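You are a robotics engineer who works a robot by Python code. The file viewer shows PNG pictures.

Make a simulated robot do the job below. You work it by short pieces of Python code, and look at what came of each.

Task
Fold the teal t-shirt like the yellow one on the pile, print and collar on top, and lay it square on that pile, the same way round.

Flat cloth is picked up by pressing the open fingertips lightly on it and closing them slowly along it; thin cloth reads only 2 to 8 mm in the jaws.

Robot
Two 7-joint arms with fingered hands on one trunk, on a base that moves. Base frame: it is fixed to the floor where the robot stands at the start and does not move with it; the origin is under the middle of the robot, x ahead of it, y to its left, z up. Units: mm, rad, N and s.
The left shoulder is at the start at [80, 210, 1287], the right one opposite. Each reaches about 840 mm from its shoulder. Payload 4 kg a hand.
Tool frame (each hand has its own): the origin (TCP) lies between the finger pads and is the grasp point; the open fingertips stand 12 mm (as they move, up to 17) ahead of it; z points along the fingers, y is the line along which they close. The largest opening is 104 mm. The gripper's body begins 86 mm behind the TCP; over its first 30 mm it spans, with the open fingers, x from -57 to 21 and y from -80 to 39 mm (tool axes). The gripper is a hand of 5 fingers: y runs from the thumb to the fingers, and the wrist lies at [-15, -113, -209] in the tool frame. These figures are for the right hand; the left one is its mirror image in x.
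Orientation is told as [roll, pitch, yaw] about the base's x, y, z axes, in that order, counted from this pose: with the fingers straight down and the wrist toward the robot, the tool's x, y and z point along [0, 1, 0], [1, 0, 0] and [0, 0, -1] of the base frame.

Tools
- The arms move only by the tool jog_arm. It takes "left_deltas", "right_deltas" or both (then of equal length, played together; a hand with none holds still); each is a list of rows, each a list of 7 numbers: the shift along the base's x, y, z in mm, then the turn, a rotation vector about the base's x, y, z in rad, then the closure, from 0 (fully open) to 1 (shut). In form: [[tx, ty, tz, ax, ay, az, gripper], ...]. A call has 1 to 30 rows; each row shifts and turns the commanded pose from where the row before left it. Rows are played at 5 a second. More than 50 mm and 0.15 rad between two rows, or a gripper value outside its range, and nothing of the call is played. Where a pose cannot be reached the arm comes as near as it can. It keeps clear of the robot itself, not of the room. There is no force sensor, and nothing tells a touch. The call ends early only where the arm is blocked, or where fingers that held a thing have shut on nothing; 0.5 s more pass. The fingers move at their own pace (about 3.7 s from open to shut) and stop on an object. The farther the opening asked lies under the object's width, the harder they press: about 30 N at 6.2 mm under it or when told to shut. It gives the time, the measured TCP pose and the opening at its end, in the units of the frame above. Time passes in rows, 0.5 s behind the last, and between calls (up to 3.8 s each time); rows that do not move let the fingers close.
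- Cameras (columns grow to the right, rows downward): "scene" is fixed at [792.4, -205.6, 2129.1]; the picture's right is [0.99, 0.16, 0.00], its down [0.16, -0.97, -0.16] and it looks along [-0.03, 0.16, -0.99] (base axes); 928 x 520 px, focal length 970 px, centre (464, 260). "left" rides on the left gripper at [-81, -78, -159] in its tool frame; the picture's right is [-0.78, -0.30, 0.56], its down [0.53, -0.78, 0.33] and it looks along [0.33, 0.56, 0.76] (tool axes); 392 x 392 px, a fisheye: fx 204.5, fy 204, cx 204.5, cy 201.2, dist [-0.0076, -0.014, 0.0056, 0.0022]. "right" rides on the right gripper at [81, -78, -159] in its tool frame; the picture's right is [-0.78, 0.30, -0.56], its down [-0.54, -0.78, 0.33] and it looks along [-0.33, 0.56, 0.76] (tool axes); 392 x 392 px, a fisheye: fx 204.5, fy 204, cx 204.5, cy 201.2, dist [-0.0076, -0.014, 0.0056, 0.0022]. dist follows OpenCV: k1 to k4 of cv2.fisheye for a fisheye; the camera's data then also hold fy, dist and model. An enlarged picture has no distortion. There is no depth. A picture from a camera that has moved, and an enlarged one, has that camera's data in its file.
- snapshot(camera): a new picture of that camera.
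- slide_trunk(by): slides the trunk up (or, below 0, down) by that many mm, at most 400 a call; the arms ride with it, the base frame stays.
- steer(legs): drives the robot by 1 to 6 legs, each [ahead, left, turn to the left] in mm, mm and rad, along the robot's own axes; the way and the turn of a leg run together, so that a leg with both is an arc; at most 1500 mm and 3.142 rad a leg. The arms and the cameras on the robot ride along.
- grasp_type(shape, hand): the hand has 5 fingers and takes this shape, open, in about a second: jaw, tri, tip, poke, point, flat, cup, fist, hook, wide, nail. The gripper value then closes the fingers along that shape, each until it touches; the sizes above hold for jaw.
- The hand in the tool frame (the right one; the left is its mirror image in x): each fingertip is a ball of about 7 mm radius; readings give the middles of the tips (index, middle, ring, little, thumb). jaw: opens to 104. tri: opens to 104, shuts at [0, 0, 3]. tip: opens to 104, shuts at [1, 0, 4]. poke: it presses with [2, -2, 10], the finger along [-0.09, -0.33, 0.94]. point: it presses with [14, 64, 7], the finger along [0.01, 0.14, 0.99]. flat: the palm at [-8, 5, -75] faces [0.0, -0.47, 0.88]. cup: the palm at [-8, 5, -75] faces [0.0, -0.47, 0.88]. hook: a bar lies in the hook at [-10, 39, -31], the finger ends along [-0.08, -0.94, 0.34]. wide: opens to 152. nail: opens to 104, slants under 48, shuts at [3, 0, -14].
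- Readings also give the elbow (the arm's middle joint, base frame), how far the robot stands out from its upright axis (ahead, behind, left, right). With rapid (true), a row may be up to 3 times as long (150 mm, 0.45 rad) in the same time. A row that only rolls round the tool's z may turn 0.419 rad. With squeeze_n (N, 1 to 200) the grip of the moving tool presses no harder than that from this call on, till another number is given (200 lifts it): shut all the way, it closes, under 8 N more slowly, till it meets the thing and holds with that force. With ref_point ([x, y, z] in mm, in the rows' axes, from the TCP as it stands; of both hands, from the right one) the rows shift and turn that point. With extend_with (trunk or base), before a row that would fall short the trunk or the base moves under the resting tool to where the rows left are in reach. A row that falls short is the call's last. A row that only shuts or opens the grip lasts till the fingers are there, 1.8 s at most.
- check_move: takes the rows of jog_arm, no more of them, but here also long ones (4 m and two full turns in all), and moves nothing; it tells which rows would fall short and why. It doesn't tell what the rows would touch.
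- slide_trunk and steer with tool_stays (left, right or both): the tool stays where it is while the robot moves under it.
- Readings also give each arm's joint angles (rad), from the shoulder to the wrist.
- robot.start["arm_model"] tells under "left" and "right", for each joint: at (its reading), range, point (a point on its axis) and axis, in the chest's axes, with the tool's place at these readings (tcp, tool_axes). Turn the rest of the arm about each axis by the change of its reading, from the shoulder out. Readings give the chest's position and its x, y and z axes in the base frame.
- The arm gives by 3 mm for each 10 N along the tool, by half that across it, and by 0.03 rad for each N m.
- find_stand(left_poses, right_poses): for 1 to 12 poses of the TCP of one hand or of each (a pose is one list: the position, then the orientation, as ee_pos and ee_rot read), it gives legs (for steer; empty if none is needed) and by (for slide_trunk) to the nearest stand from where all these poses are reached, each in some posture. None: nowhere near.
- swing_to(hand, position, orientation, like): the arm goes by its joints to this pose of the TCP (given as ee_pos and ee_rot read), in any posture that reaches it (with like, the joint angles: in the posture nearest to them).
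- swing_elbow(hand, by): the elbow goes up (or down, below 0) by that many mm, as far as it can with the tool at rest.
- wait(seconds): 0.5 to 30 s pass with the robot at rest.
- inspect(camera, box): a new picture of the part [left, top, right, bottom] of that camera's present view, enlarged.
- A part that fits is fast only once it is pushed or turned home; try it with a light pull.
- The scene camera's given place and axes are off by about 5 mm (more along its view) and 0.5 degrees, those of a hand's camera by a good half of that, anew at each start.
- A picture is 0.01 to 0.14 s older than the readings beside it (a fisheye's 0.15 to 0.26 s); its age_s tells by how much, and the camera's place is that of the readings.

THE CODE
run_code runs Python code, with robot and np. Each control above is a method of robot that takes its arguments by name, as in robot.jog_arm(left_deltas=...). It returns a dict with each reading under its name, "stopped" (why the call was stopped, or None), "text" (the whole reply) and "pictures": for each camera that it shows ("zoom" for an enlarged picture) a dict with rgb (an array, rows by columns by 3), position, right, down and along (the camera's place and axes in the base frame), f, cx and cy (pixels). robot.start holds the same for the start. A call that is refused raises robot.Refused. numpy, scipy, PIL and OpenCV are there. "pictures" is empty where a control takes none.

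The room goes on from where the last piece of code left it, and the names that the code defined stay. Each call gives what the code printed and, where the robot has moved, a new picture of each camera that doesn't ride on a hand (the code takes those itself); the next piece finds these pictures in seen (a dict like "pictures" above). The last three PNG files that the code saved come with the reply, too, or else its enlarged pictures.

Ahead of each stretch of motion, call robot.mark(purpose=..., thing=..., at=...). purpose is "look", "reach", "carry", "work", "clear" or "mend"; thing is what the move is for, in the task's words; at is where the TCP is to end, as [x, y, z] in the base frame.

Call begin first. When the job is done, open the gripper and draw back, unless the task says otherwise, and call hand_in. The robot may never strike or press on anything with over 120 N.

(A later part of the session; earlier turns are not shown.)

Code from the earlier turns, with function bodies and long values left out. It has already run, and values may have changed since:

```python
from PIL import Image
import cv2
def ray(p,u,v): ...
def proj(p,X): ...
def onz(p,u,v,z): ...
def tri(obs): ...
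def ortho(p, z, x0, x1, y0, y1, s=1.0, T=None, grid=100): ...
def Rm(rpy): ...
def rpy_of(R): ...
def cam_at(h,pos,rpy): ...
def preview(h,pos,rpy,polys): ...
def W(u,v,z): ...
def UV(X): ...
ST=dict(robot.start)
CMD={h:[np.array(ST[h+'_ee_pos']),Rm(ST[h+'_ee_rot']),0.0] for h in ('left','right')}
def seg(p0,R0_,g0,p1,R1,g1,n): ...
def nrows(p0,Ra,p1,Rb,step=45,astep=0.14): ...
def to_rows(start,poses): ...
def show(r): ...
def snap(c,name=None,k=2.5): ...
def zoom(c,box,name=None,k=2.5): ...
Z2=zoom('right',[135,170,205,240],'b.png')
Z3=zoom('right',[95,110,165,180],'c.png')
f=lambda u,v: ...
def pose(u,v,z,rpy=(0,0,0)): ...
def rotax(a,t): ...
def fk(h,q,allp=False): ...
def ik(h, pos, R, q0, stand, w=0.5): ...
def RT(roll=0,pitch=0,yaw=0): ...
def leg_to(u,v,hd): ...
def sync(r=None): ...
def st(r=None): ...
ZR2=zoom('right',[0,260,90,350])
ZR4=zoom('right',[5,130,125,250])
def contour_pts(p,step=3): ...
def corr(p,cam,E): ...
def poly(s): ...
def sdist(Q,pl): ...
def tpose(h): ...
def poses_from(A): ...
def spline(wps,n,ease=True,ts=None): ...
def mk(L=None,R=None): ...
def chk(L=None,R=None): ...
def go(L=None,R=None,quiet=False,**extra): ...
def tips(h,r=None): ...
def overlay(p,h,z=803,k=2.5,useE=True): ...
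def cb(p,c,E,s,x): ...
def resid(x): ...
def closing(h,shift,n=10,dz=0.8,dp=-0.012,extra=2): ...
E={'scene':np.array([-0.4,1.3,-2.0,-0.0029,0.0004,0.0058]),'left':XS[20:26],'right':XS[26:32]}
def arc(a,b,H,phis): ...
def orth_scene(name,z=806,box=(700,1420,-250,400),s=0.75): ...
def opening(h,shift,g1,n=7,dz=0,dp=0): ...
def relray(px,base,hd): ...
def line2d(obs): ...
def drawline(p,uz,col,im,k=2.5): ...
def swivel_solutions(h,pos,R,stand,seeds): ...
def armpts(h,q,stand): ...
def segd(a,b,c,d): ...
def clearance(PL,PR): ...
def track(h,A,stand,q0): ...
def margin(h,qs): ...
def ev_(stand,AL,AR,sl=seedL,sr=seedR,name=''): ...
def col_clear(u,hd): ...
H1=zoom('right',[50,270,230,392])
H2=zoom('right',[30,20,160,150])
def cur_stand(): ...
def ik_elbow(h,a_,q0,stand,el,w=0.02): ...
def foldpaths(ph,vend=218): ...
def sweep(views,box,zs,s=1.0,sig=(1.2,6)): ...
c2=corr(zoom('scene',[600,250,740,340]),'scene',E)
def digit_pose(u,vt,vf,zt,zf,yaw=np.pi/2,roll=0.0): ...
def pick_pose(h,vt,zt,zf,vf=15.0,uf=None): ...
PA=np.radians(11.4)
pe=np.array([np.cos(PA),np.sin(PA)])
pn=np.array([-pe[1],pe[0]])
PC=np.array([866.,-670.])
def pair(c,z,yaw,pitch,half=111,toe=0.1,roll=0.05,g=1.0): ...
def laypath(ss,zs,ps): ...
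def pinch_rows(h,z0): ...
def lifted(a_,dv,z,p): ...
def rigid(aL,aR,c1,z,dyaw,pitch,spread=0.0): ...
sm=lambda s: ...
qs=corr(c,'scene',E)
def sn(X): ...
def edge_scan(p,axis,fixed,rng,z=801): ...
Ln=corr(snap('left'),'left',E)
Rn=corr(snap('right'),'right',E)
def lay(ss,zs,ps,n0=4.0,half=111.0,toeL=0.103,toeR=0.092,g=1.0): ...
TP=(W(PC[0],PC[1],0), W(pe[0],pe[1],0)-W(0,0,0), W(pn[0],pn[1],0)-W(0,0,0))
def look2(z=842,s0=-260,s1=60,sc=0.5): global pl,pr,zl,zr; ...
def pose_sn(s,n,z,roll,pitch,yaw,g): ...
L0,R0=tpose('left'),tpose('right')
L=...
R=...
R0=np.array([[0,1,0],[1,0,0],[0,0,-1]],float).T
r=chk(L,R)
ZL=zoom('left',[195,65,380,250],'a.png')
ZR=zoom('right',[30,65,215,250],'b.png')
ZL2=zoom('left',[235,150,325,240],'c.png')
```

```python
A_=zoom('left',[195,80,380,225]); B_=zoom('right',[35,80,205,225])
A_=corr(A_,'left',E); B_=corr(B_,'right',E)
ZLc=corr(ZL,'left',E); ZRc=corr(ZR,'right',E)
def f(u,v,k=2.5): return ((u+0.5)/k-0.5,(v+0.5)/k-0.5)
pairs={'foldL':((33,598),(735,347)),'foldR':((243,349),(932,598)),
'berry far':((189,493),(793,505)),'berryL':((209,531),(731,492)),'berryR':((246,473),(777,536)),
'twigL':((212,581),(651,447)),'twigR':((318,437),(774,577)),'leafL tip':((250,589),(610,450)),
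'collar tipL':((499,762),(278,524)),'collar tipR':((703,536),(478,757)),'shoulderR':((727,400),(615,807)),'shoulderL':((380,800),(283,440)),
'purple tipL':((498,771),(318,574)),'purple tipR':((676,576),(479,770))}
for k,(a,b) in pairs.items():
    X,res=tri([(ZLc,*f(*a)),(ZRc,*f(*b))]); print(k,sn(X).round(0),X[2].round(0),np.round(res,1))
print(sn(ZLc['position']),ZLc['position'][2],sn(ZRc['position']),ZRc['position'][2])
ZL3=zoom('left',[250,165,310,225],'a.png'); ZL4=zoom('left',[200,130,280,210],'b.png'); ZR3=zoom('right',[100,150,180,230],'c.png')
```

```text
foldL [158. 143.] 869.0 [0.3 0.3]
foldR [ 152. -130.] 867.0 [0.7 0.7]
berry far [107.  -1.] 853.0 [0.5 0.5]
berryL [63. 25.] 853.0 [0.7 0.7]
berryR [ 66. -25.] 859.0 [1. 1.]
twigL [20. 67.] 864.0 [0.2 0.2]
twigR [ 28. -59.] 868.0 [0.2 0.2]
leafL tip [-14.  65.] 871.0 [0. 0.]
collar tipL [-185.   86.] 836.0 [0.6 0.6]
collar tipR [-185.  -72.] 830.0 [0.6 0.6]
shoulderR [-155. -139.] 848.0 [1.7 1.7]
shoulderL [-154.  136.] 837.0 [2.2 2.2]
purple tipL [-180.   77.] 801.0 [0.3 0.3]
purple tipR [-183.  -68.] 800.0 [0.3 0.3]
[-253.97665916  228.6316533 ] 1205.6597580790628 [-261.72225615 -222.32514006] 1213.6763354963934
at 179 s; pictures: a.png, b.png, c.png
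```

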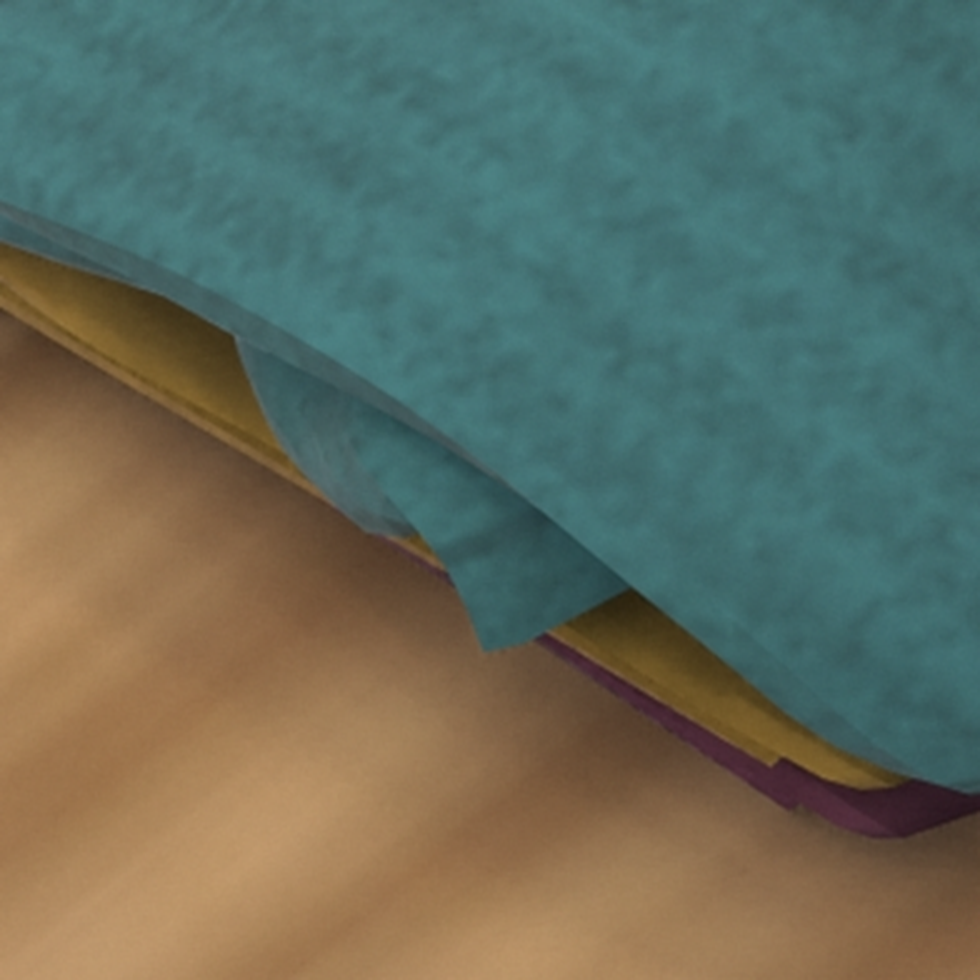

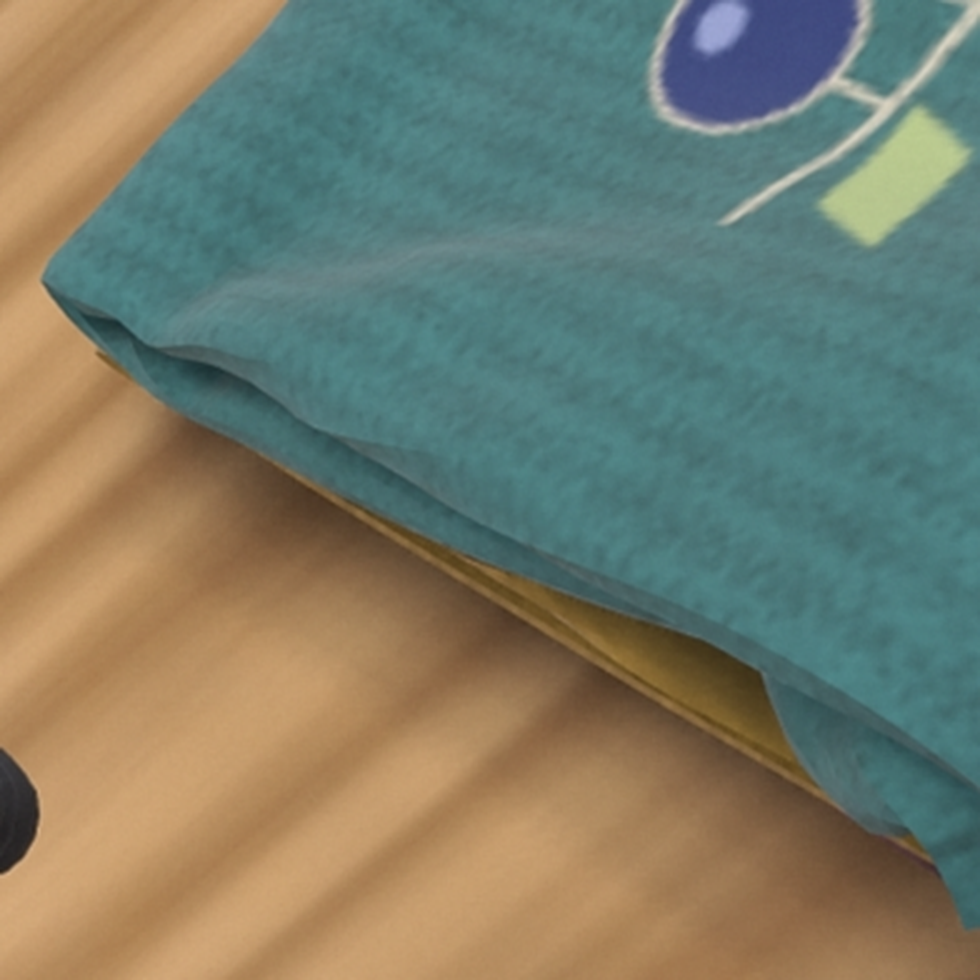

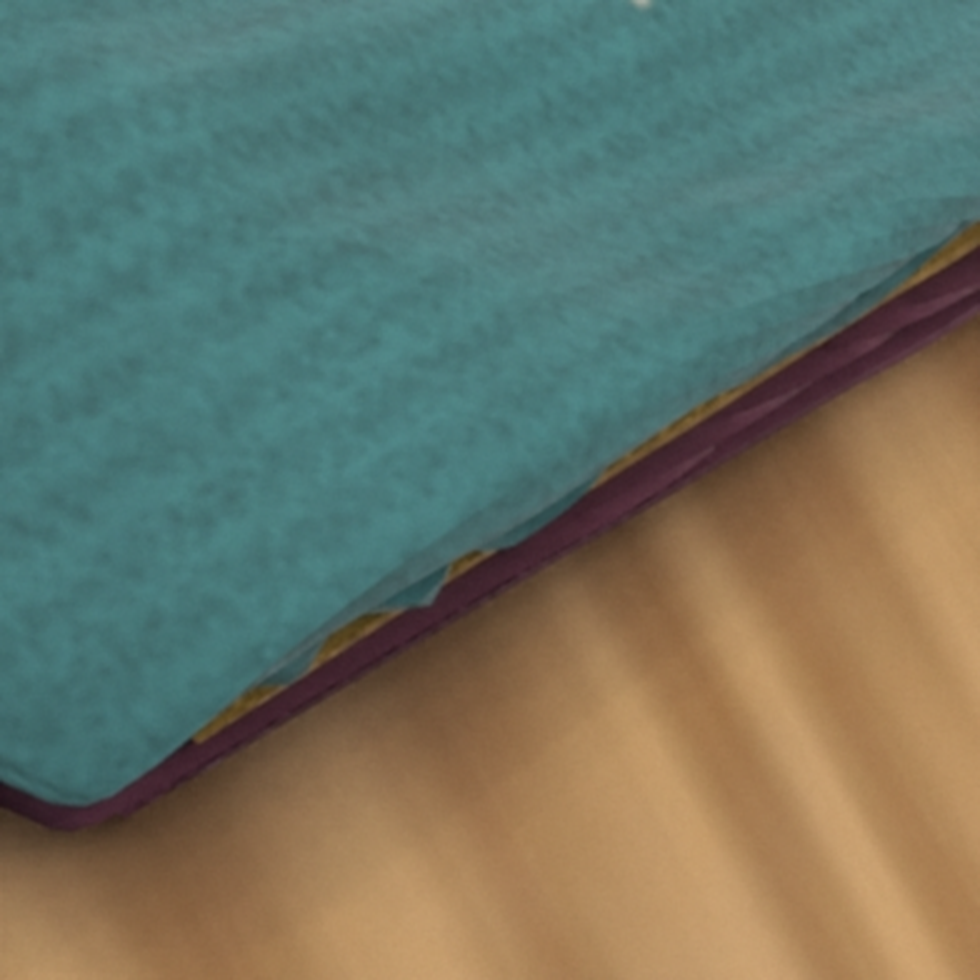

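```python
def tiles(cam,boxes): return [corr(zoom(cam,b),cam,E) for b in boxes]
TLs=tiles('left',[[x,y,x+66,y+66] for x in (200,255,310) for y in (78,122,160)])
TRs=tiles('right',[[x,y,x+66,y+66] for x in (36,88,140) for y in (78,122,160)])
ss_=np.arange(200,-200,-1.0); ns_=np.arange(170,-170,-1.0)
SS,NN=np.meshgrid(ss_,ns_,indexing='ij')
def XYZ(z): 
    o,ex,ey=TP
    return np.stack([o[0]+SS*ex[0]+NN*ey[0],o[1]+SS*ex[1]+NN*ey[1],np.broadcast_to(z,SS.shape).astype(float)],-1)
def mosaic(Ts,X):
    acc=np.zeros(X.shape[:2]+(3,),np.float32); wt=np.zeros(X.shape[:2],np.float32)
    for p in Ts:
        uv=proj(p,X).astype(np.float32); H_,W_=p['rgb'].shape[:2]
        w=np.clip(np.minimum(np.minimum(uv[...,0],W_-1-uv[...,0]),np.minimum(uv[...,1],H_-1-uv[...,1]))/40,0,1)
        im=cv2.remap(cv2.GaussianBlur(p['rgb'],(0,0),1.0),uv[...,0],uv[...,1],cv2.INTER_LINEAR).astype(np.float32)
        acc+=im*w[...,None]; wt+=w
    return acc/np.maximum(wt,1e-3)[...,None]
def hp(g): return cv2.GaussianBlur(g,(0,0),1.0)-cv2.GaussianBlur(g,(0,0),5)
zs=np.arange(820,900,1.0); C=[]
for z in zs:
    X=XYZ(z); a=hp(mosaic(TLs,X)[...,1]); b=hp(mosaic(TRs,X)[...,1])
    best=None
    for ds in (-2,-1,0,1,2):
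        b2=np.roll(b,ds,0); G=lambda x: cv2.GaussianBlur(x,(0,0),6)
        c=G(a*b2)/np.sqrt(G(a*a)*G(b2*b2)+1e-3)
        best=c if best is None else np.maximum(best,c)
    C.append(best)
C=np.array(C)
from scipy.ndimage import gaussian_filter
Cs=gaussian_filter(np.clip(C,0,1)**3,(1.2,5,5)); Z=zs[Cs.argmax(0)]; Q=Cs.max(0)
for s in range(160,-190,-20):
    print(s,[int(Z[200-s,170-n]) for n in range(120,-121,-20)])
im=cv2.applyColorMap(np.clip((Z-820)*255/80,0,255).astype(np.uint8),cv2.COLORMAP_JET)[...,::-1]
Zm=cv2.medianBlur(Z.astype(np.uint8) if False else (Z-800).astype(np.uint8),21).astype(float)+800
out=np.hstack([im,mosaic(TLs,XYZ(Zm)).astype(np.uint8),mosaic(TRs,XYZ(Zm)).astype(np.uint8)])
Image.fromarray(out).resize((out.shape[1]*3//2,out.shape[0]*3//2)).save('a.png')
```

```text
160 [846, 844, 822, 862, 851, 851, 841, 856, 856, 830, 820, 899, 867]
140 [899, 895, 891, 883, 881, 861, 862, 864, 866, 842, 841, 878, 847]
120 [860, 820, 844, 899, 899, 852, 854, 857, 864, 863, 861, 861, 847]
100 [847, 820, 855, 853, 851, 852, 854, 857, 864, 863, 861, 862, 884]
80 [865, 822, 855, 853, 851, 854, 857, 857, 865, 897, 861, 836, 826]
60 [876, 836, 877, 852, 852, 854, 858, 858, 867, 867, 862, 837, 874]
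40 [875, 875, 890, 874, 852, 855, 857, 858, 866, 866, 862, 835, 825]
20 [867, 876, 864, 863, 854, 854, 856, 857, 865, 866, 862, 824, 874]
0 [877, 878, 867, 866, 857, 856, 856, 856, 864, 866, 862, 834, 835]
-20 [878, 848, 869, 869, 860, 858, 857, 858, 864, 846, 863, 837, 879]
-40 [824, 881, 859, 820, 820, 897, 898, 821, 847, 851, 832, 820, 876]
-60 [881, 881, 880, 858, 856, 874, 899, 832, 842, 831, 844, 875, 876]
-80 [880, 898, 879, 878, 876, 874, 870, 870, 874, 875, 874, 875, 875]
-100 [848, 875, 874, 829, 870, 859, 859, 870, 827, 892, 873, 873, 873]
-120 [828, 865, 829, 830, 854, 857, 857, 855, 830, 829, 899, 870, 871]
-140 [831, 826, 828, 848, 842, 841, 841, 841, 846, 827, 827, 836, 823]
-160 [834, 852, 848, 832, 840, 838, 839, 839, 830, 847, 853, 835, 842]
-180 [884, 825, 830, 832, 820, 820, 820, 820, 841, 827, 822, 827, 881]
at 179 s; pictures: a.png
```

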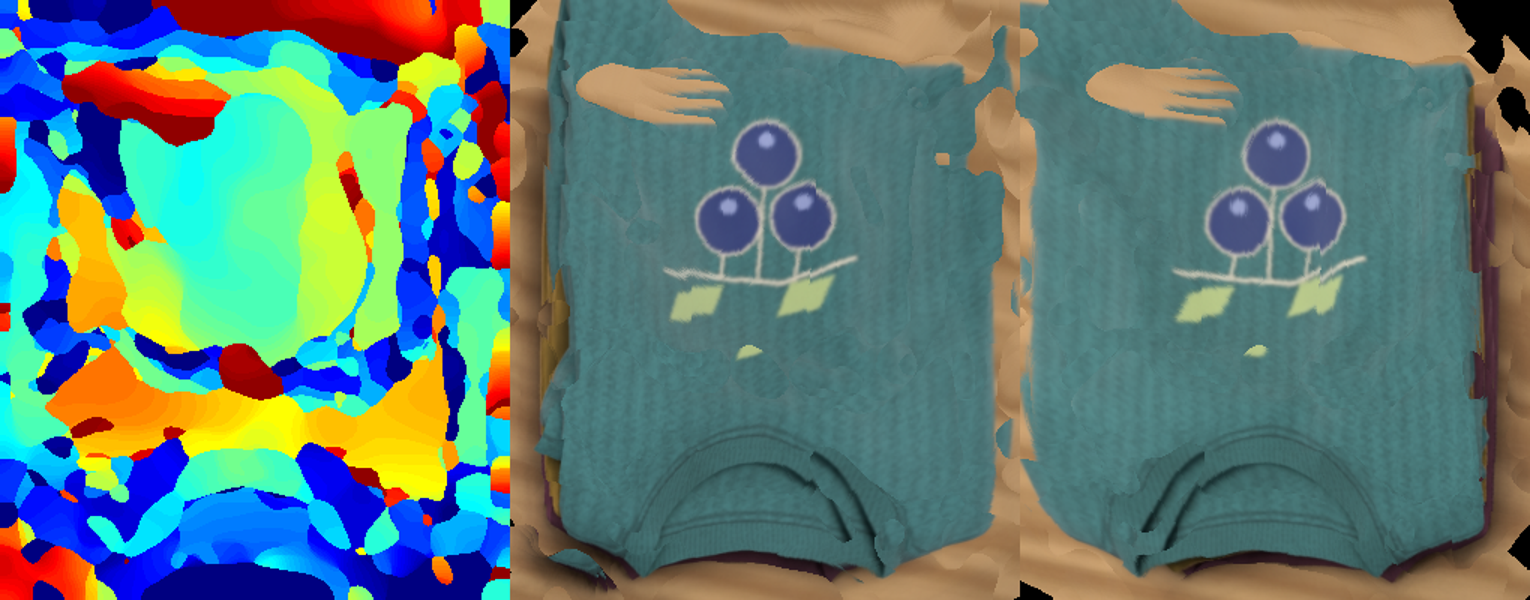

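```python
import os,glob
for k,v in list(globals().items()):
    if isinstance(v,dict) and 'rgb' in v and 'position' in v:
        print(k,v['rgb'].shape,UV(np.array(v['position'])).round(0),round(float(v['position'][2])),round(float(v['f'])),v.get('model'))
print(sorted(glob.glob('*.png')), os.getcwd())
```

```text
p (392, 392, 3) [ 711. -750.] 1118 326 None
L1 (392, 392, 3) [ 646. -340.] 1310 204 fisheye
Z1 (392, 392, 3) [ 646. -340.] 1310 473 None
Z2 (392, 392, 3) [ 646. -340.] 1310 1084 None
Z3 (392, 392, 3) [ 646. -340.] 1310 866 None
Z4 (392, 392, 3) [ 646. -340.] 1310 144 None
ZL (392, 392, 3) [ 569. -494.] 1209 242 None
ZP (392, 392, 3) [666. -63.] 1230 267 None
ZR (392, 392, 3) [ 657. -937.] 1211 244 None
ZR2 (392, 392, 3) [ 774. -578.] 1309 217 None
ZR3 (392, 392, 3) [ 657. -937.] 1211 860 None
ZR4 (392, 392, 3) [ 774. -578.] 1309 317 None
L3 (392, 392, 3) [562.  70.] 1002 204 fisheye
R3 (392, 392, 3) [ 694. -276.] 1002 204 fisheye
ZL3 (392, 392, 3) [ 569. -494.] 1209 1120 None
ZR3b (392, 392, 3) [ 694. -276.] 1002 428 None
S (520, 928, 3) [817. -55.] 2131 970 None
a2 (392, 392, 3) [986.  16.] 1046 604 None
qa (392, 392, 3) [810.  65.] 1280 207 None
qb (392, 392, 3) [866. -29.] 1280 202 None
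b3 (392, 392, 3) [ 881. -323.] 1056 228 None
Lnow (392, 392, 3) [989.   7.] 1051 204 fisheye
Rn (392, 392, 3) [ 479. -801.] 1280 204 fisheye
Y1 (392, 392, 3) [ 922. -331.] 1064 965 None
Y2 (392, 392, 3) [ 922. -331.] 1064 711 None
Y3 (392, 392, 3) [ 922. -331.] 1064 546 None
H1 (392, 392, 3) [ 972. -223.] 1094 168 None
H2 (392, 392, 3) [ 972. -223.] 1094 204 None
qs (520, 928, 3) [817. -55.] 2131 1941 None
c2 (520, 928, 3) [817. -55.] 2131 5606 None
pr (392, 392, 3) [ 657. -937.] 1211 204 fisheye
Ln (392, 392, 3) [ 463. -694.] 1280 204 fisheye
pl (392, 392, 3) [ 569. -494.] 1209 204 fisheye
zl (392, 392, 3) [ 979. -598.] 1037 153 None
zr (392, 392, 3) [ 997. -682.] 1038 162 None
zl2 (392, 392, 3) [ 690. -645.] 1118 305 None
zr2 (392, 392, 3) [ 711. -750.] 1118 326 None
zl_before (392, 392, 3) [ 689. -645.] 1118 153 None
zr_before (392, 392, 3) [ 711. -750.] 1118 162 None
ZL2 (392, 392, 3) [ 569. -494.] 1209 726 None
A_ (392, 392, 3) [ 572. -496.] 1206 258 None
B_ (392, 392, 3) [ 653. -940.] 1214 286 None
ZLc (392, 392, 3) [ 572. -496.] 1206 242 None
ZRc (392, 392, 3) [ 653. -940.] 1214 244 None
ZL4 (392, 392, 3) [ 569. -494.] 1209 914 None
['a.png', 'b.png', 'c.png', 'left.png', 'o_left.png', 'o_right.png', 'o_scene.png', 'right.png', 'scene.png'] /workdir/runs/start0
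at 179 s; pictures: none, as the robot has not moved
```

```python
def up(p,k=2): return np.array(Image.fromarray(p['rgb']).resize((392*k,392*k),Image.LANCZOS))
Image.fromarray(np.vstack([qs['rgb'],c2['rgb']])).save('a.png')
Image.fromarray(np.vstack([np.hstack([up(Ln),up(Rn)]),np.hstack([up(H1),up(H2)])])).save('b.png')
Image.fromarray(np.vstack([np.hstack([up(ZR2),up(ZR4)]),np.hstack([up(Z2),up(Z3)])])).save('c.png')
```

```text
at 179 s; pictures: a.png, b.png, c.png
```

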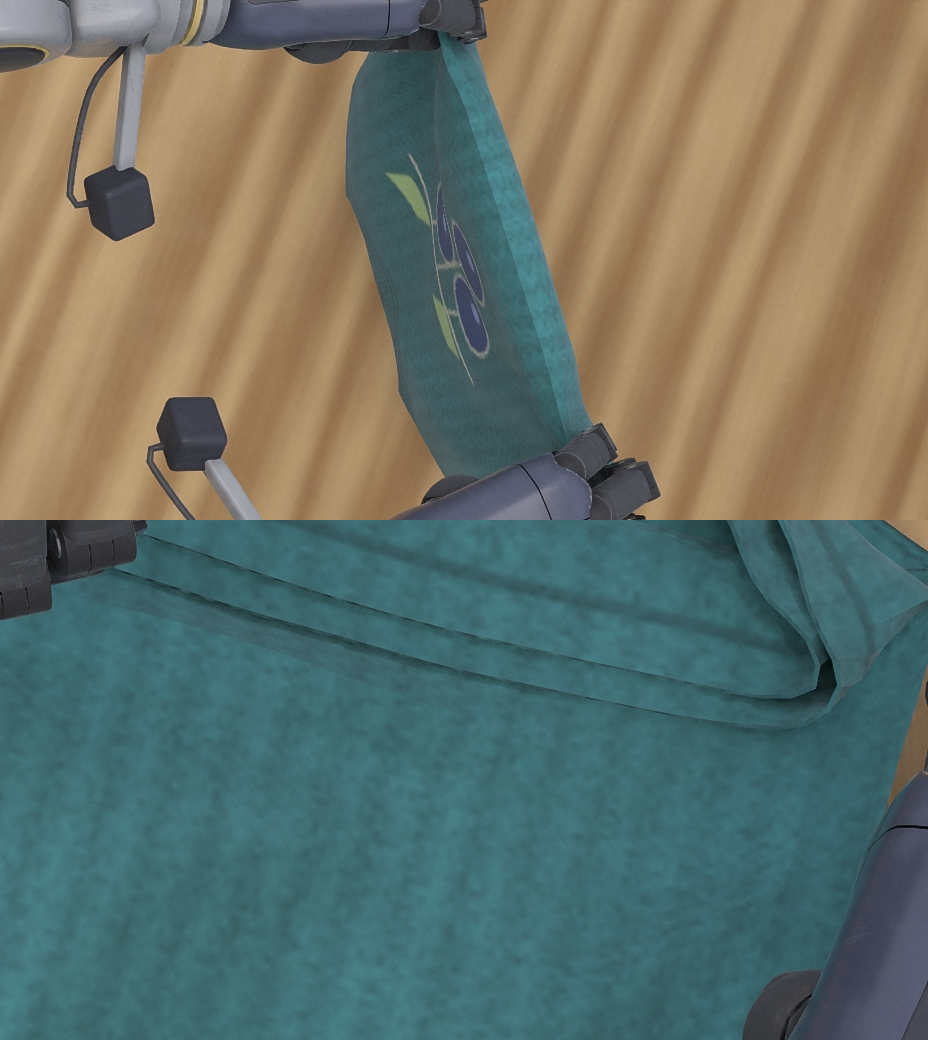

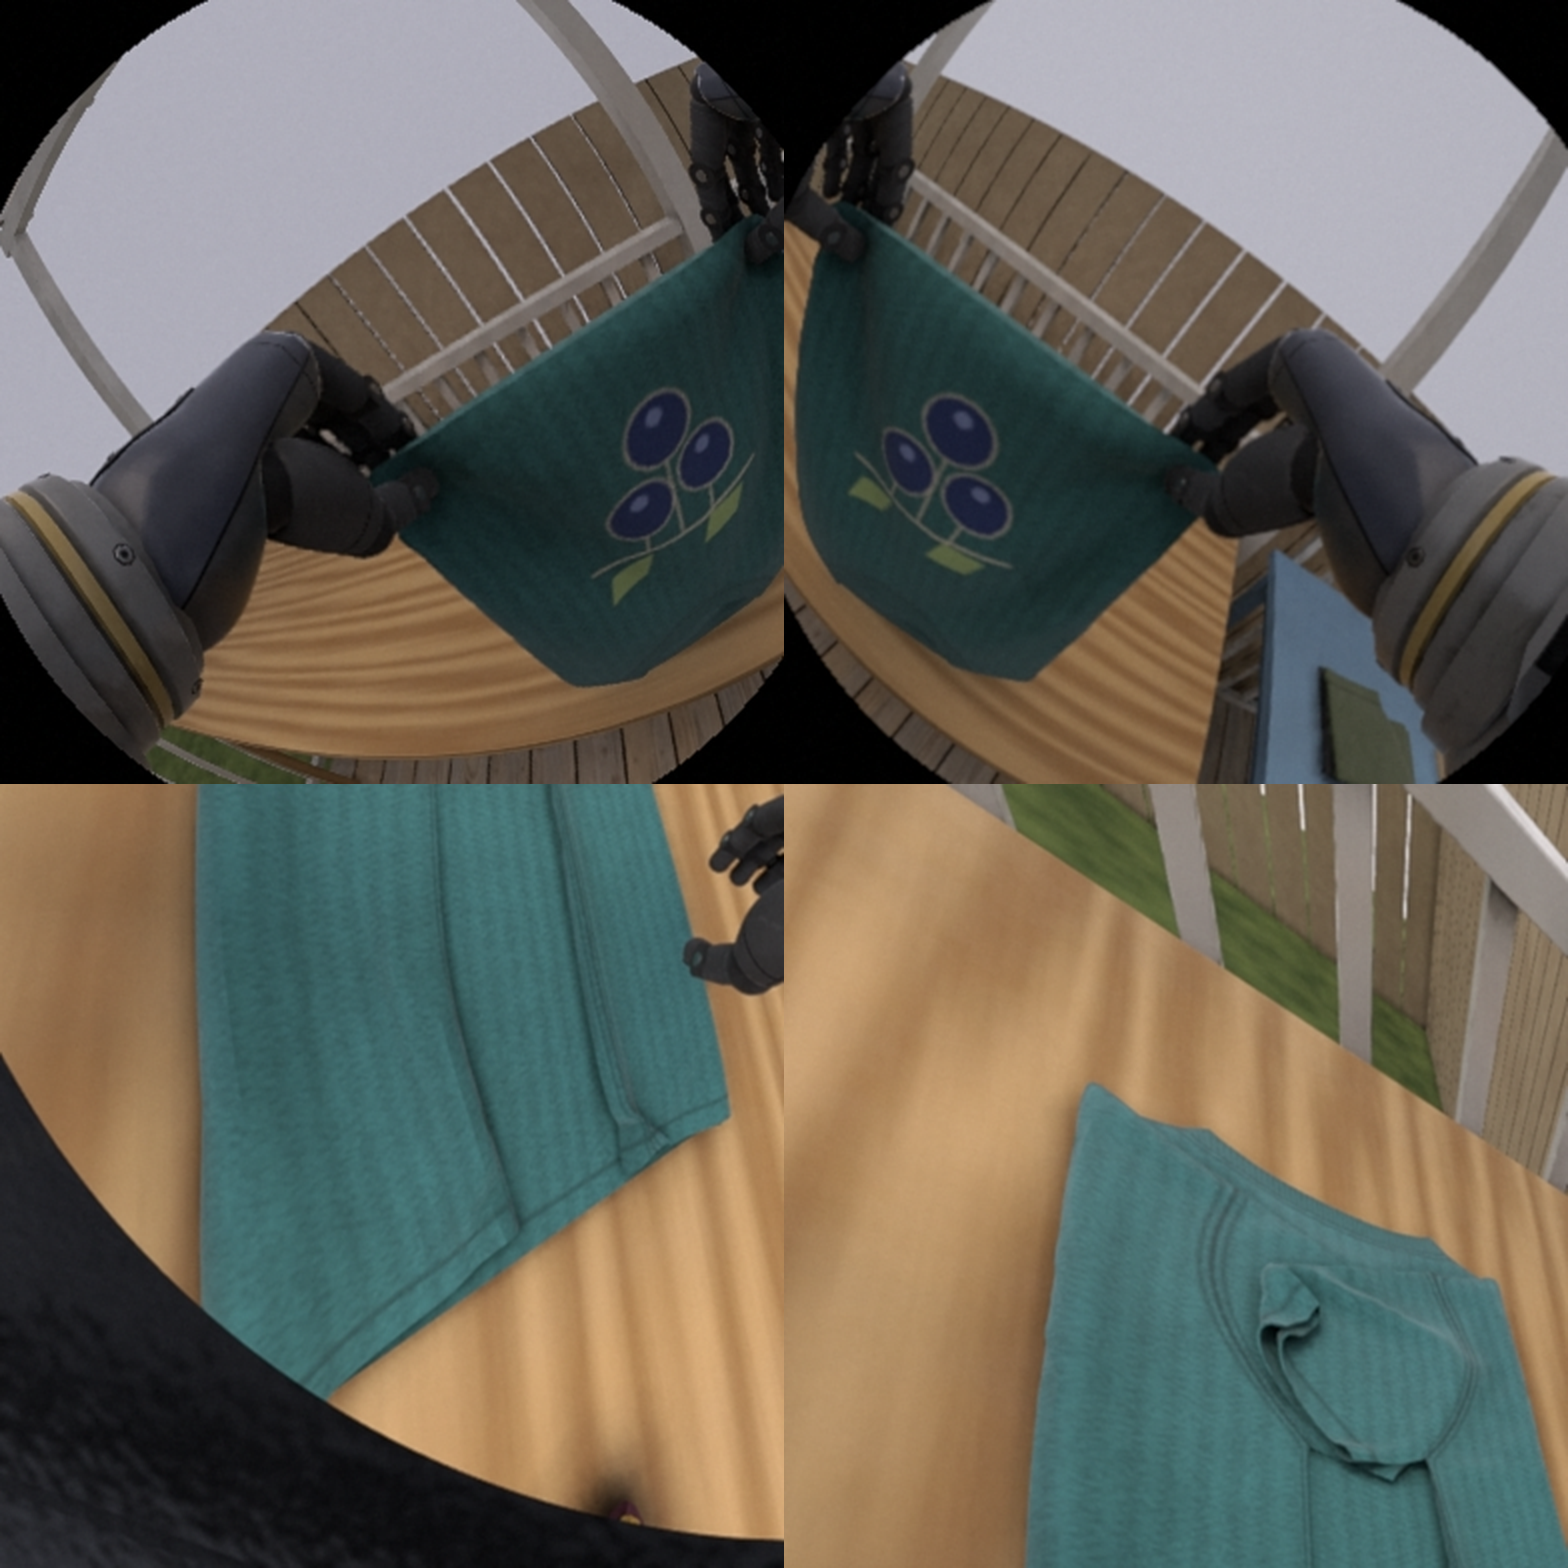

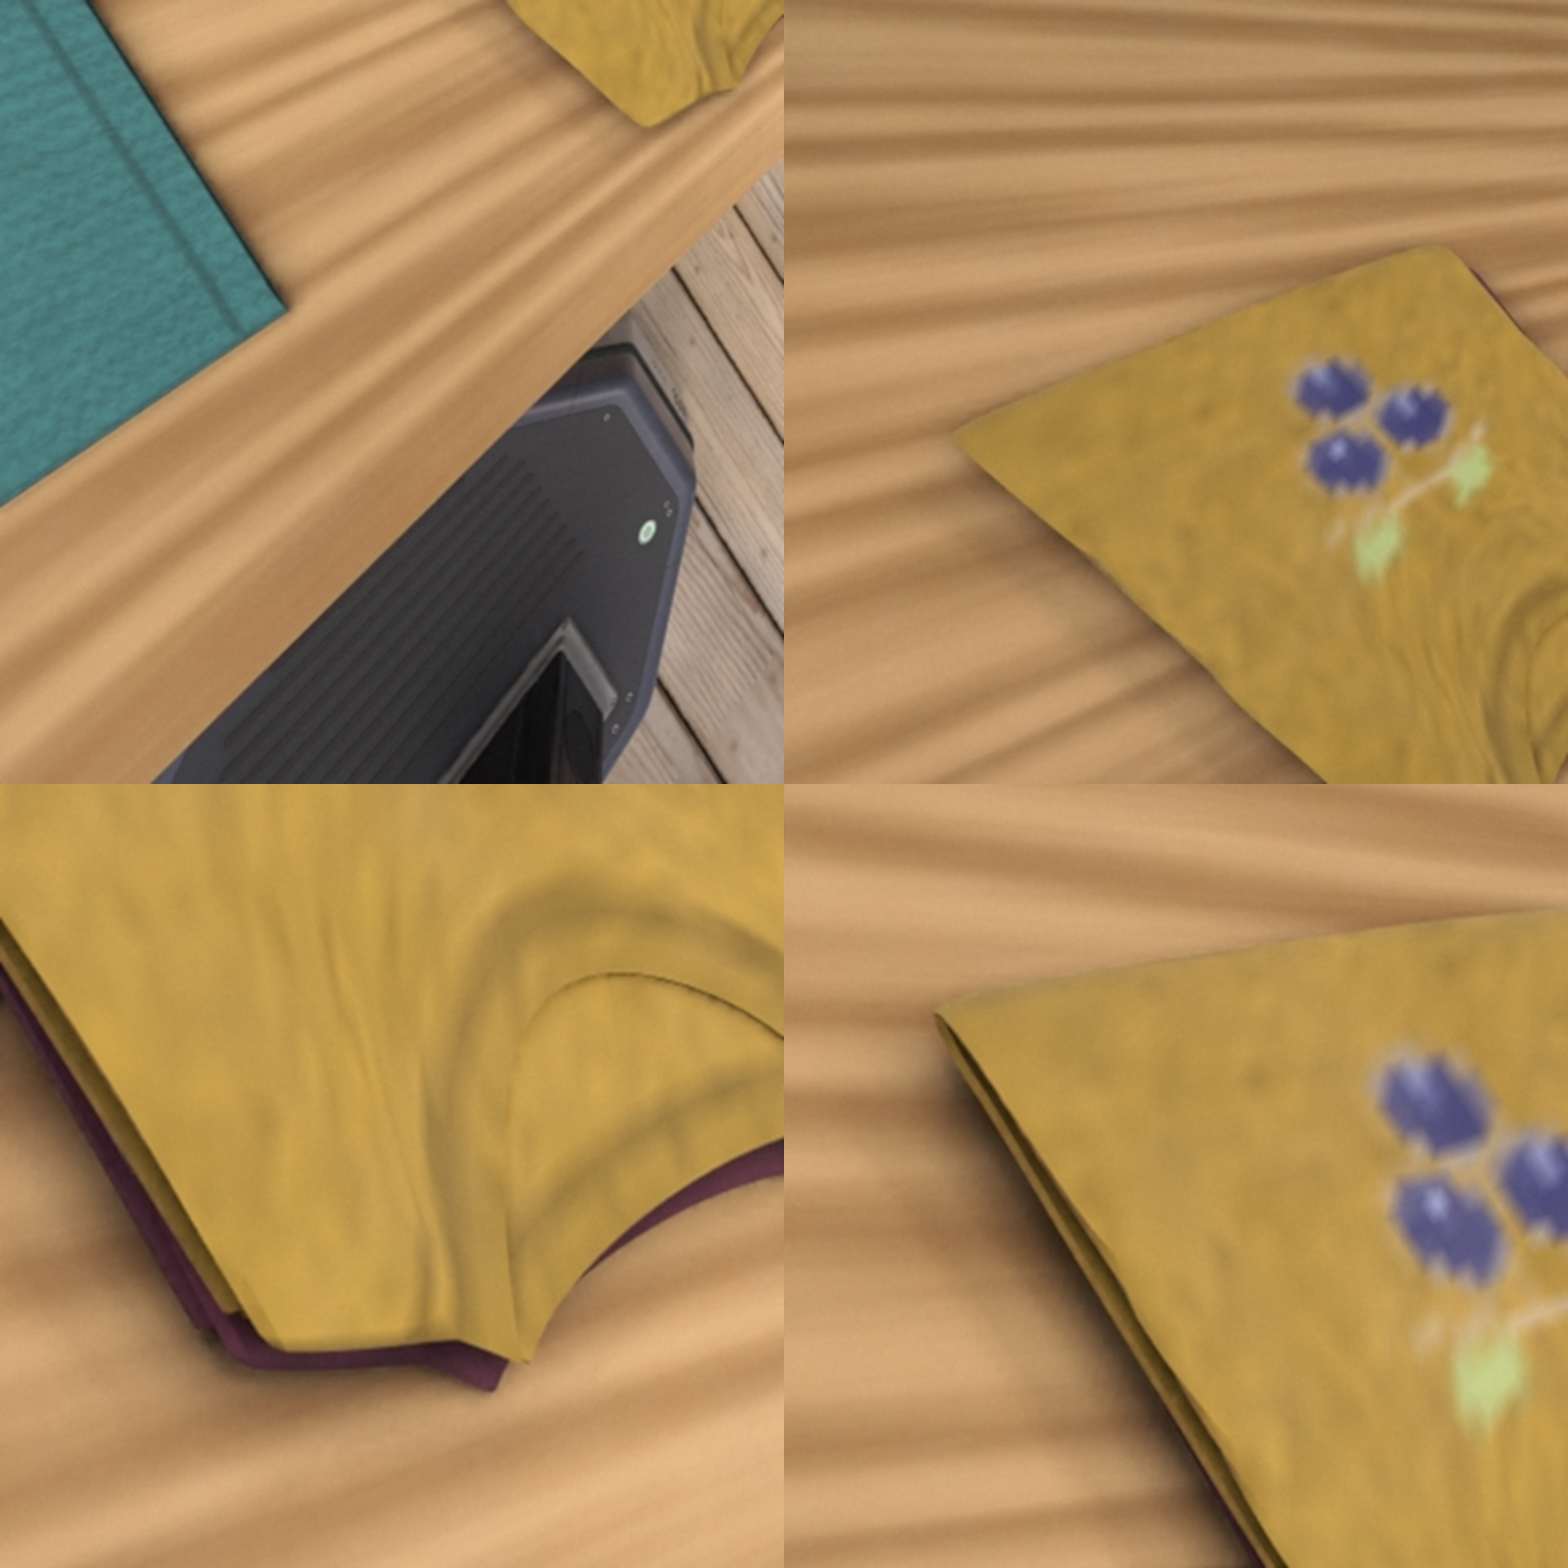

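```python
def campos(a,h):
    Rw=RT(*a[3:6]); sx=-1 if h=='left' else 1
    c=W(*a[:3])+Rw@np.array([81*sx,-78,-159]); ax=Rw@np.array([-0.33*sx,0.56,0.76])
    return c,ax
tgt=W(*(PC-70*pe+142*pn),850)
for cand in [(-40,330,885,0,-0.6,-0.8),(-20,340,885,0,-0.6,-0.9),(0,320,885,-0.05,-0.5,-1.0),(-60,300,885,0,-0.6,-0.7)]:
    a=pose_sn(*cand,0.0); c,ax=campos(a,'left'); d=tgt-c
    print(cand,'cam',sn(c).round(0),c[2].round(0),'off-axis',np.degrees(np.arccos(d@ax/np.linalg.norm(d)/np.linalg.norm(ax))).round(0),'elev',np.degrees(np.arctan2(c[2]-850,sn(c)[1]-142)).round(0))
    Lk=spline([tpose('left'),a],12); r=chk(Lk,None)
```

```text
(-40, 330, 885, 0, -0.6, -0.8) cam [-206.  384.] 972.0 off-axis 33.0 elev 27.0
left_deltas 12 max step 22.1 0.071
every row is in reach
left fingertips at the last pose, as now bent (base frame): [[711.0, -527.0, 912.0], [726.0, -518.0, 915.0], [737.0, -505.0, 919.0], [738.0, -485.0, 930.0], [649.0, -456.0, 850.0]]
(-20, 340, 885, 0, -0.6, -0.9) cam [-179.  410.] 972.0 off-axis 35.0 elev 24.0
left_deltas 12 max step 23.7 0.078
every row is in reach
left fingertips at the last pose, as now bent (base frame): [[727.0, -519.0, 912.0], [743.0, -512.0, 915.0], [755.0, -500.0, 918.0], [758.0, -480.0, 930.0], [672.0, -443.0, 850.0]]
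(0, 320, 885, -0.05, -0.5, -1.0) cam [-141.  404.] 991.0 off-axis 33.0 elev 28.0
left_deltas 12 max step 24.3 0.079
every row is in reach
left fingertips at the last pose, as now bent (base frame): [[745.0, -544.0, 907.0], [762.0, -538.0, 909.0], [776.0, -529.0, 912.0], [782.0, -509.0, 925.0], [695.0, -457.0, 855.0]]
(-60, 300, 885, 0, -0.6, -0.7) cam [-230.  337.] 972.0 off-axis 30.0 elev 32.0
left_deltas 12 max step 20.3 0.066
every row is in reach
left fingertips at the last pose, as now bent (base frame): [[695.0, -554.0, 912.0], [709.0, -544.0, 915.0], [719.0, -530.0, 918.0], [717.0, -509.0, 930.0], [626.0, -490.0, 850.0]]
at 179 s; pictures: scene
```

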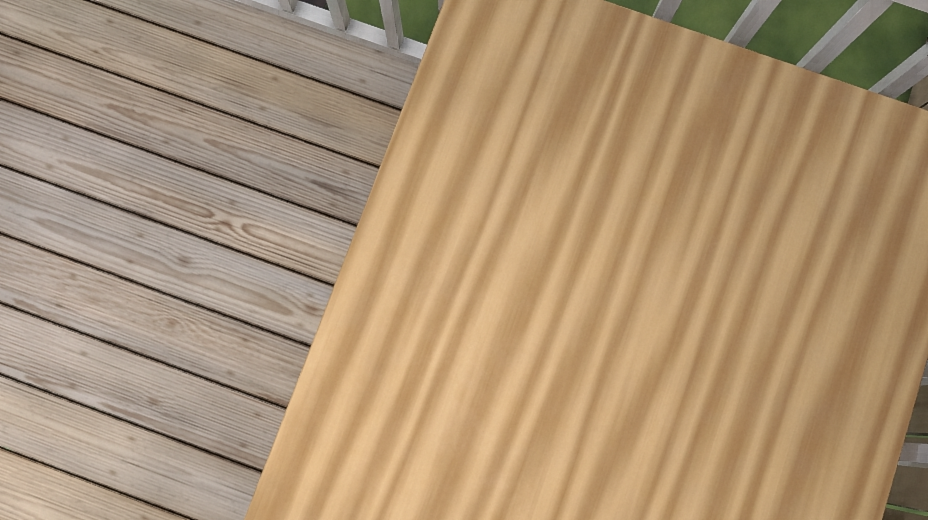

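```python
old_L3=corr(ZL3,'left',E); old_L4=corr(ZL4,'left',E); old_L2=corr(ZL2,'left',E); old_R3=corr(ZR3,'right',E)
a=pose_sn(-20,335,885,0,-0.6,-0.9,0.0)
Lk=spline([tpose('left'),a],12)
robot.mark(purpose="look",thing="the teal t-shirt's hem under the ridge, from the side",at=[float(x) for x in W(*a[:3])])
go(Lk,None)
pl=snap('left','a.png')
def boxat(p,X,r):
    u,v=proj(p,X); u=np.clip(u,r,392-r); v=np.clip(v,r,392-r); return [u-r,v-r,u+r,v+r]
def P3(s,n,z): return W(*(PC+s*pe+n*pn),z)
V1=zoom('left',boxat(pl,P3(-10,142,845),100),'b.png'); V2=zoom('left',boxat(pl,P3(-80,142,845),45),'c.png')
```

```text
stopped None clock 181.8
left uvz [ 780.8 -343.6] 884.6 rpy [-0.004 -0.6   -0.699] gap 98.0 elbow [ 556. -459.] 1120.0 q [0.522, 0.532, 0.843, 0.66, 0.644, -1.747, -2.173]
    tips [[-5.9, 54.6, 4.2], [11.2, 58.9, 4.4], [28.1, 58.8, 0.4], [43.0, 54.8, -18.2], [-0.7, -59.1, 2.0]]
right uvz [ 769.5 -947.8] 1050.7 rpy [ 0.056 -0.051  0.595] gap 101.7 elbow [ 457. -916.] 1095.0 q [0.693, -0.199, 0.021, 2.255, 0.648, -1.707, -0.88]
    tips [[5.2, 57.7, 3.9], [-10.9, 58.8, 3.9], [-27.8, 59.8, 0.6], [-43.2, 57.0, -19.2], [-0.3, -58.7, 0.5]]
base uv [ 404.2 -762.3] hd 0.205 chest z 1385.3 out [520.0, 270.0, 560.0, 380.0]
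left meas-cmd [0.6 2. ] -0.4
right meas-cmd [0.4 0.8] 0.7
at 182 s; pictures: scene, a.png, b.png, c.png
```

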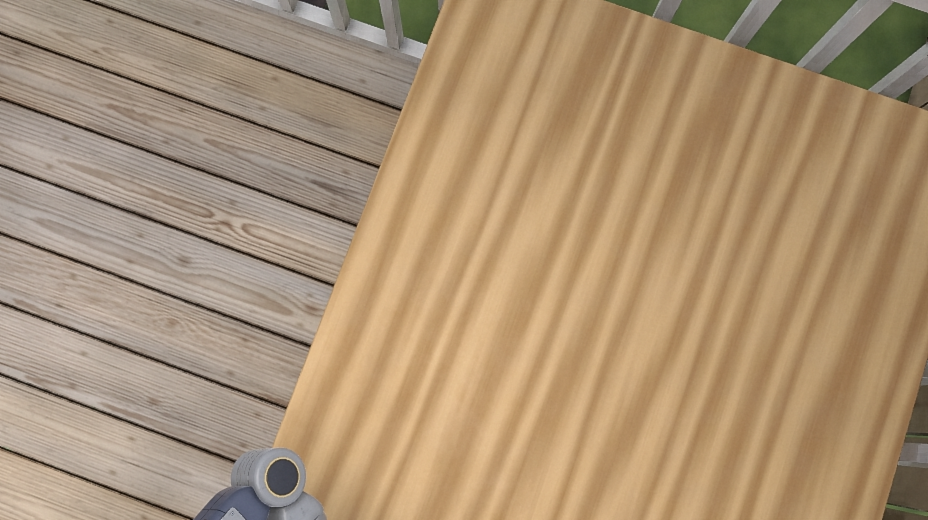

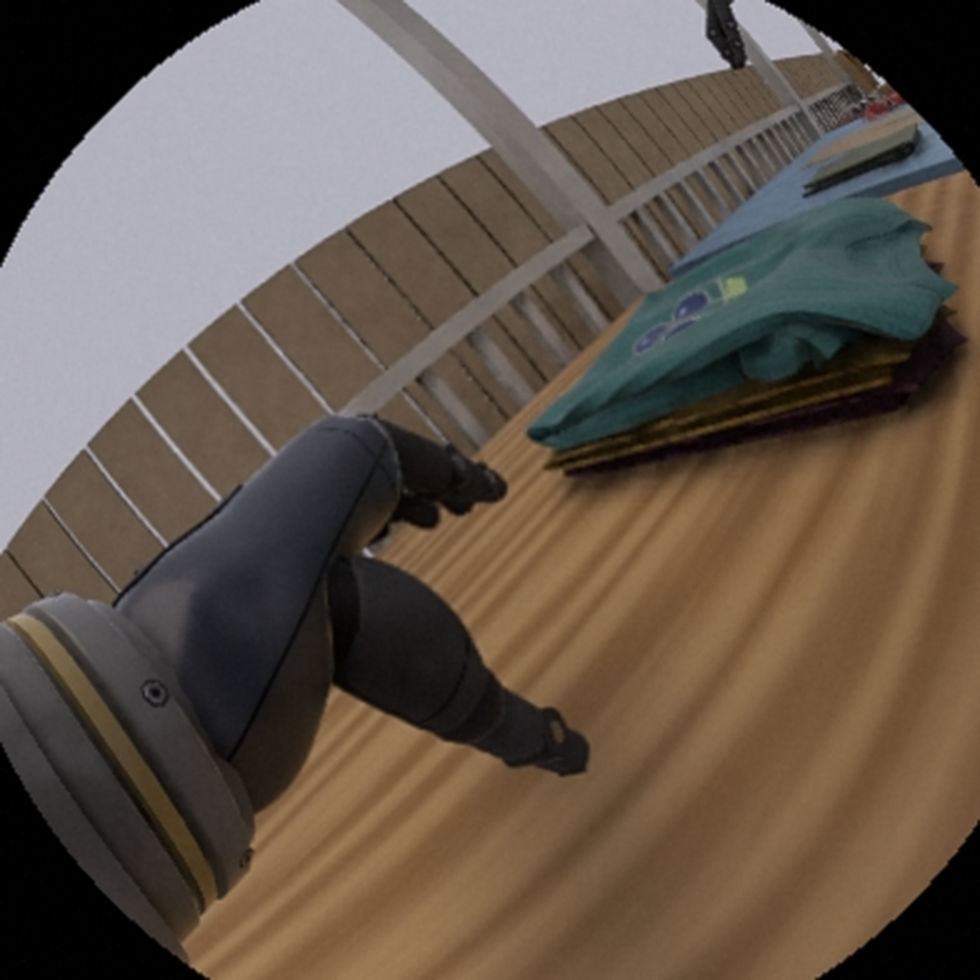

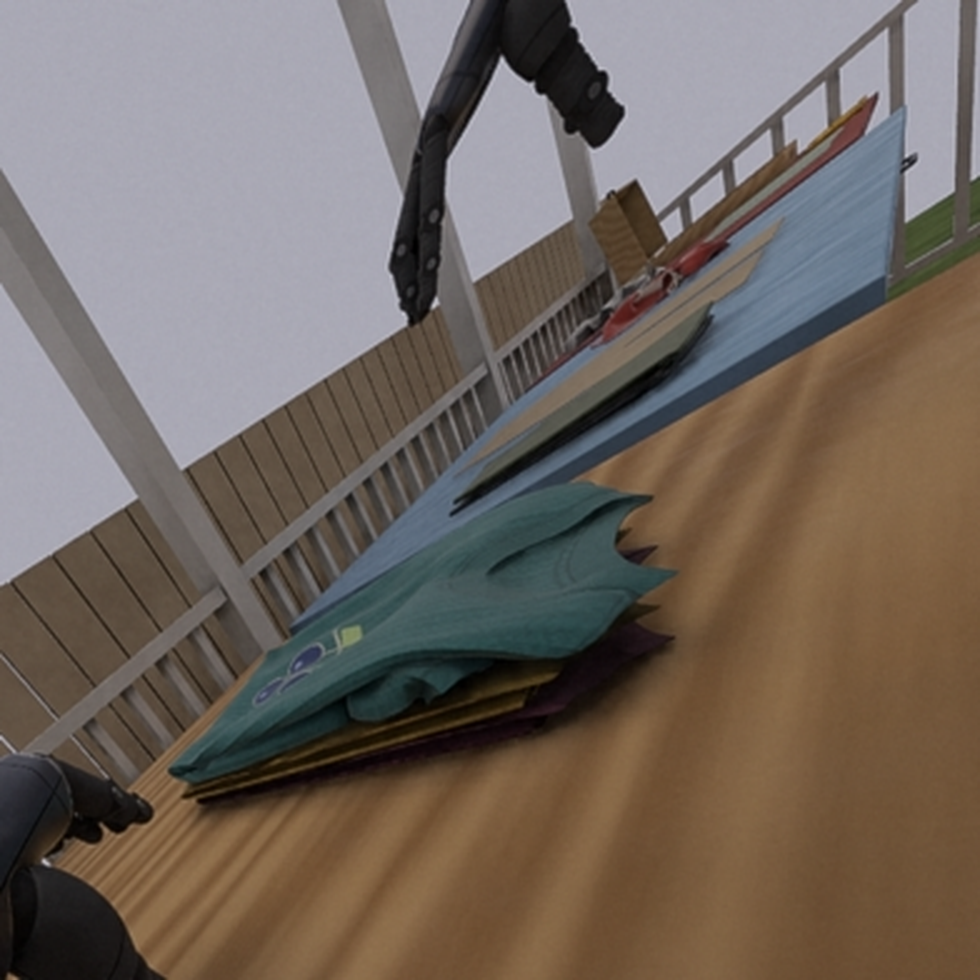

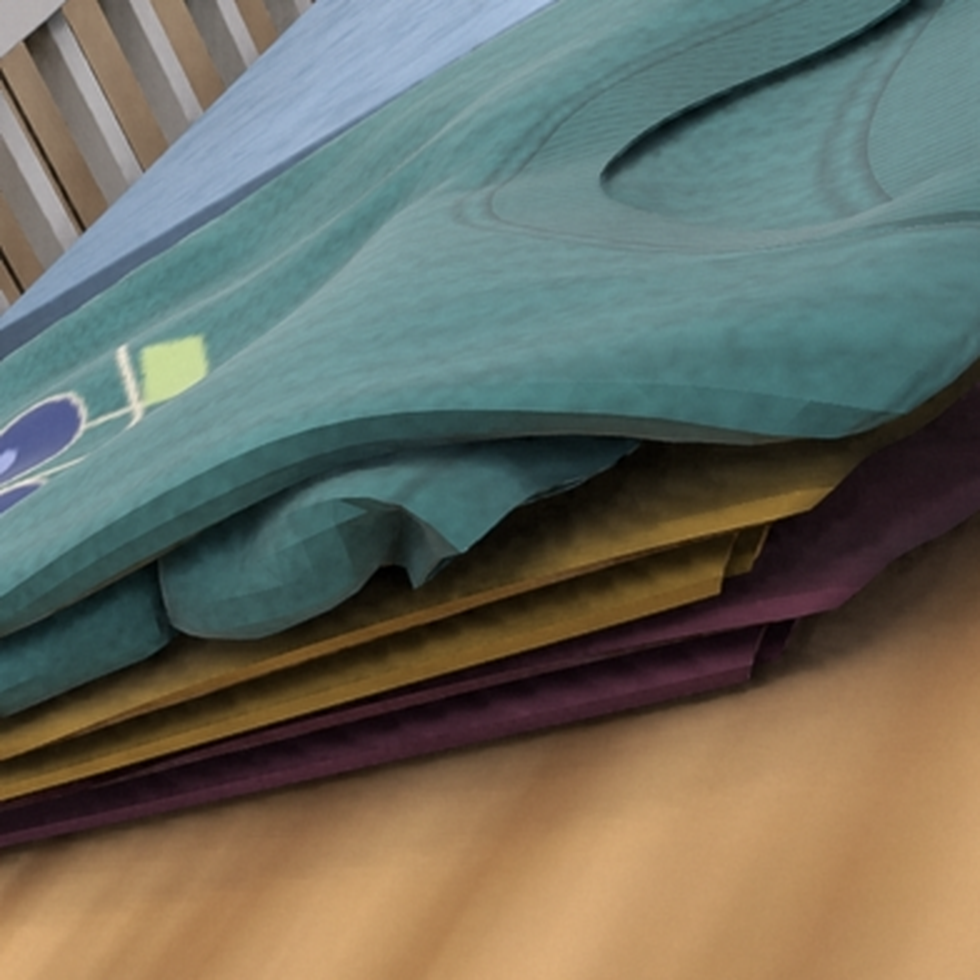

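```python
def side_ortho(ps,n0,s0,s1,z0,z1,sc,flip=False):
    sv=np.arange(s1,s0,-sc) if not flip else np.arange(s0,s1,sc); zv=np.arange(z1,z0,-sc)
    Zg,Sg=np.meshgrid(zv,sv,indexing='ij'); o,ex,ey=TP
    X=np.stack([o[0]+Sg*ex[0]+n0*ey[0],o[1]+Sg*ex[1]+n0*ey[1],Zg],-1)
    im=mosaic(ps,X); im=np.clip(255*(im/255)**0.7,0,255).astype(np.uint8).copy()
    ov=im.copy()
    for s in np.arange(np.ceil(s0/20)*20,s1,20):
        c=int(round((s1-s)/sc if not flip else (s-s0)/sc)); cv2.line(ov,(c,0),(c,im.shape[0]),(255,255,255),1)
        for q in (im,ov): cv2.putText(q,str(int(s)),(c+2,12),0,0.4,(255,0,0),1)
    for z in np.arange(np.ceil(z0/10)*10,z1,10):
        r_=int(round((z1-z)/sc)); cv2.line(ov,(0,r_),(im.shape[1],r_),(255,255,255),1)
        for q in (im,ov): cv2.putText(q,str(int(z)),(2,r_-2),0,0.4,(255,0,0),1)
    return cv2.addWeighted(im,0.85,ov,0.15,0)
def side_tiles(cam,p,n0,ss=(-150,-100,-55,-5,55,130),r=33):
    return [corr(zoom(cam,boxat(p,P3(s,n0,845),r)),cam,E) for s in ss]
SL=side_tiles('left',pl,142)
Image.fromarray(np.vstack([side_ortho(SL,142,-200,200,780,920,0.25),side_ortho(SL,142,-160,40,790,900,0.125)])).save('a.png')
V3=zoom('left',boxat(pl,P3(-62,142,848),24),'b.png')
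```

```text
at 182 s; pictures: a.png, b.png
```

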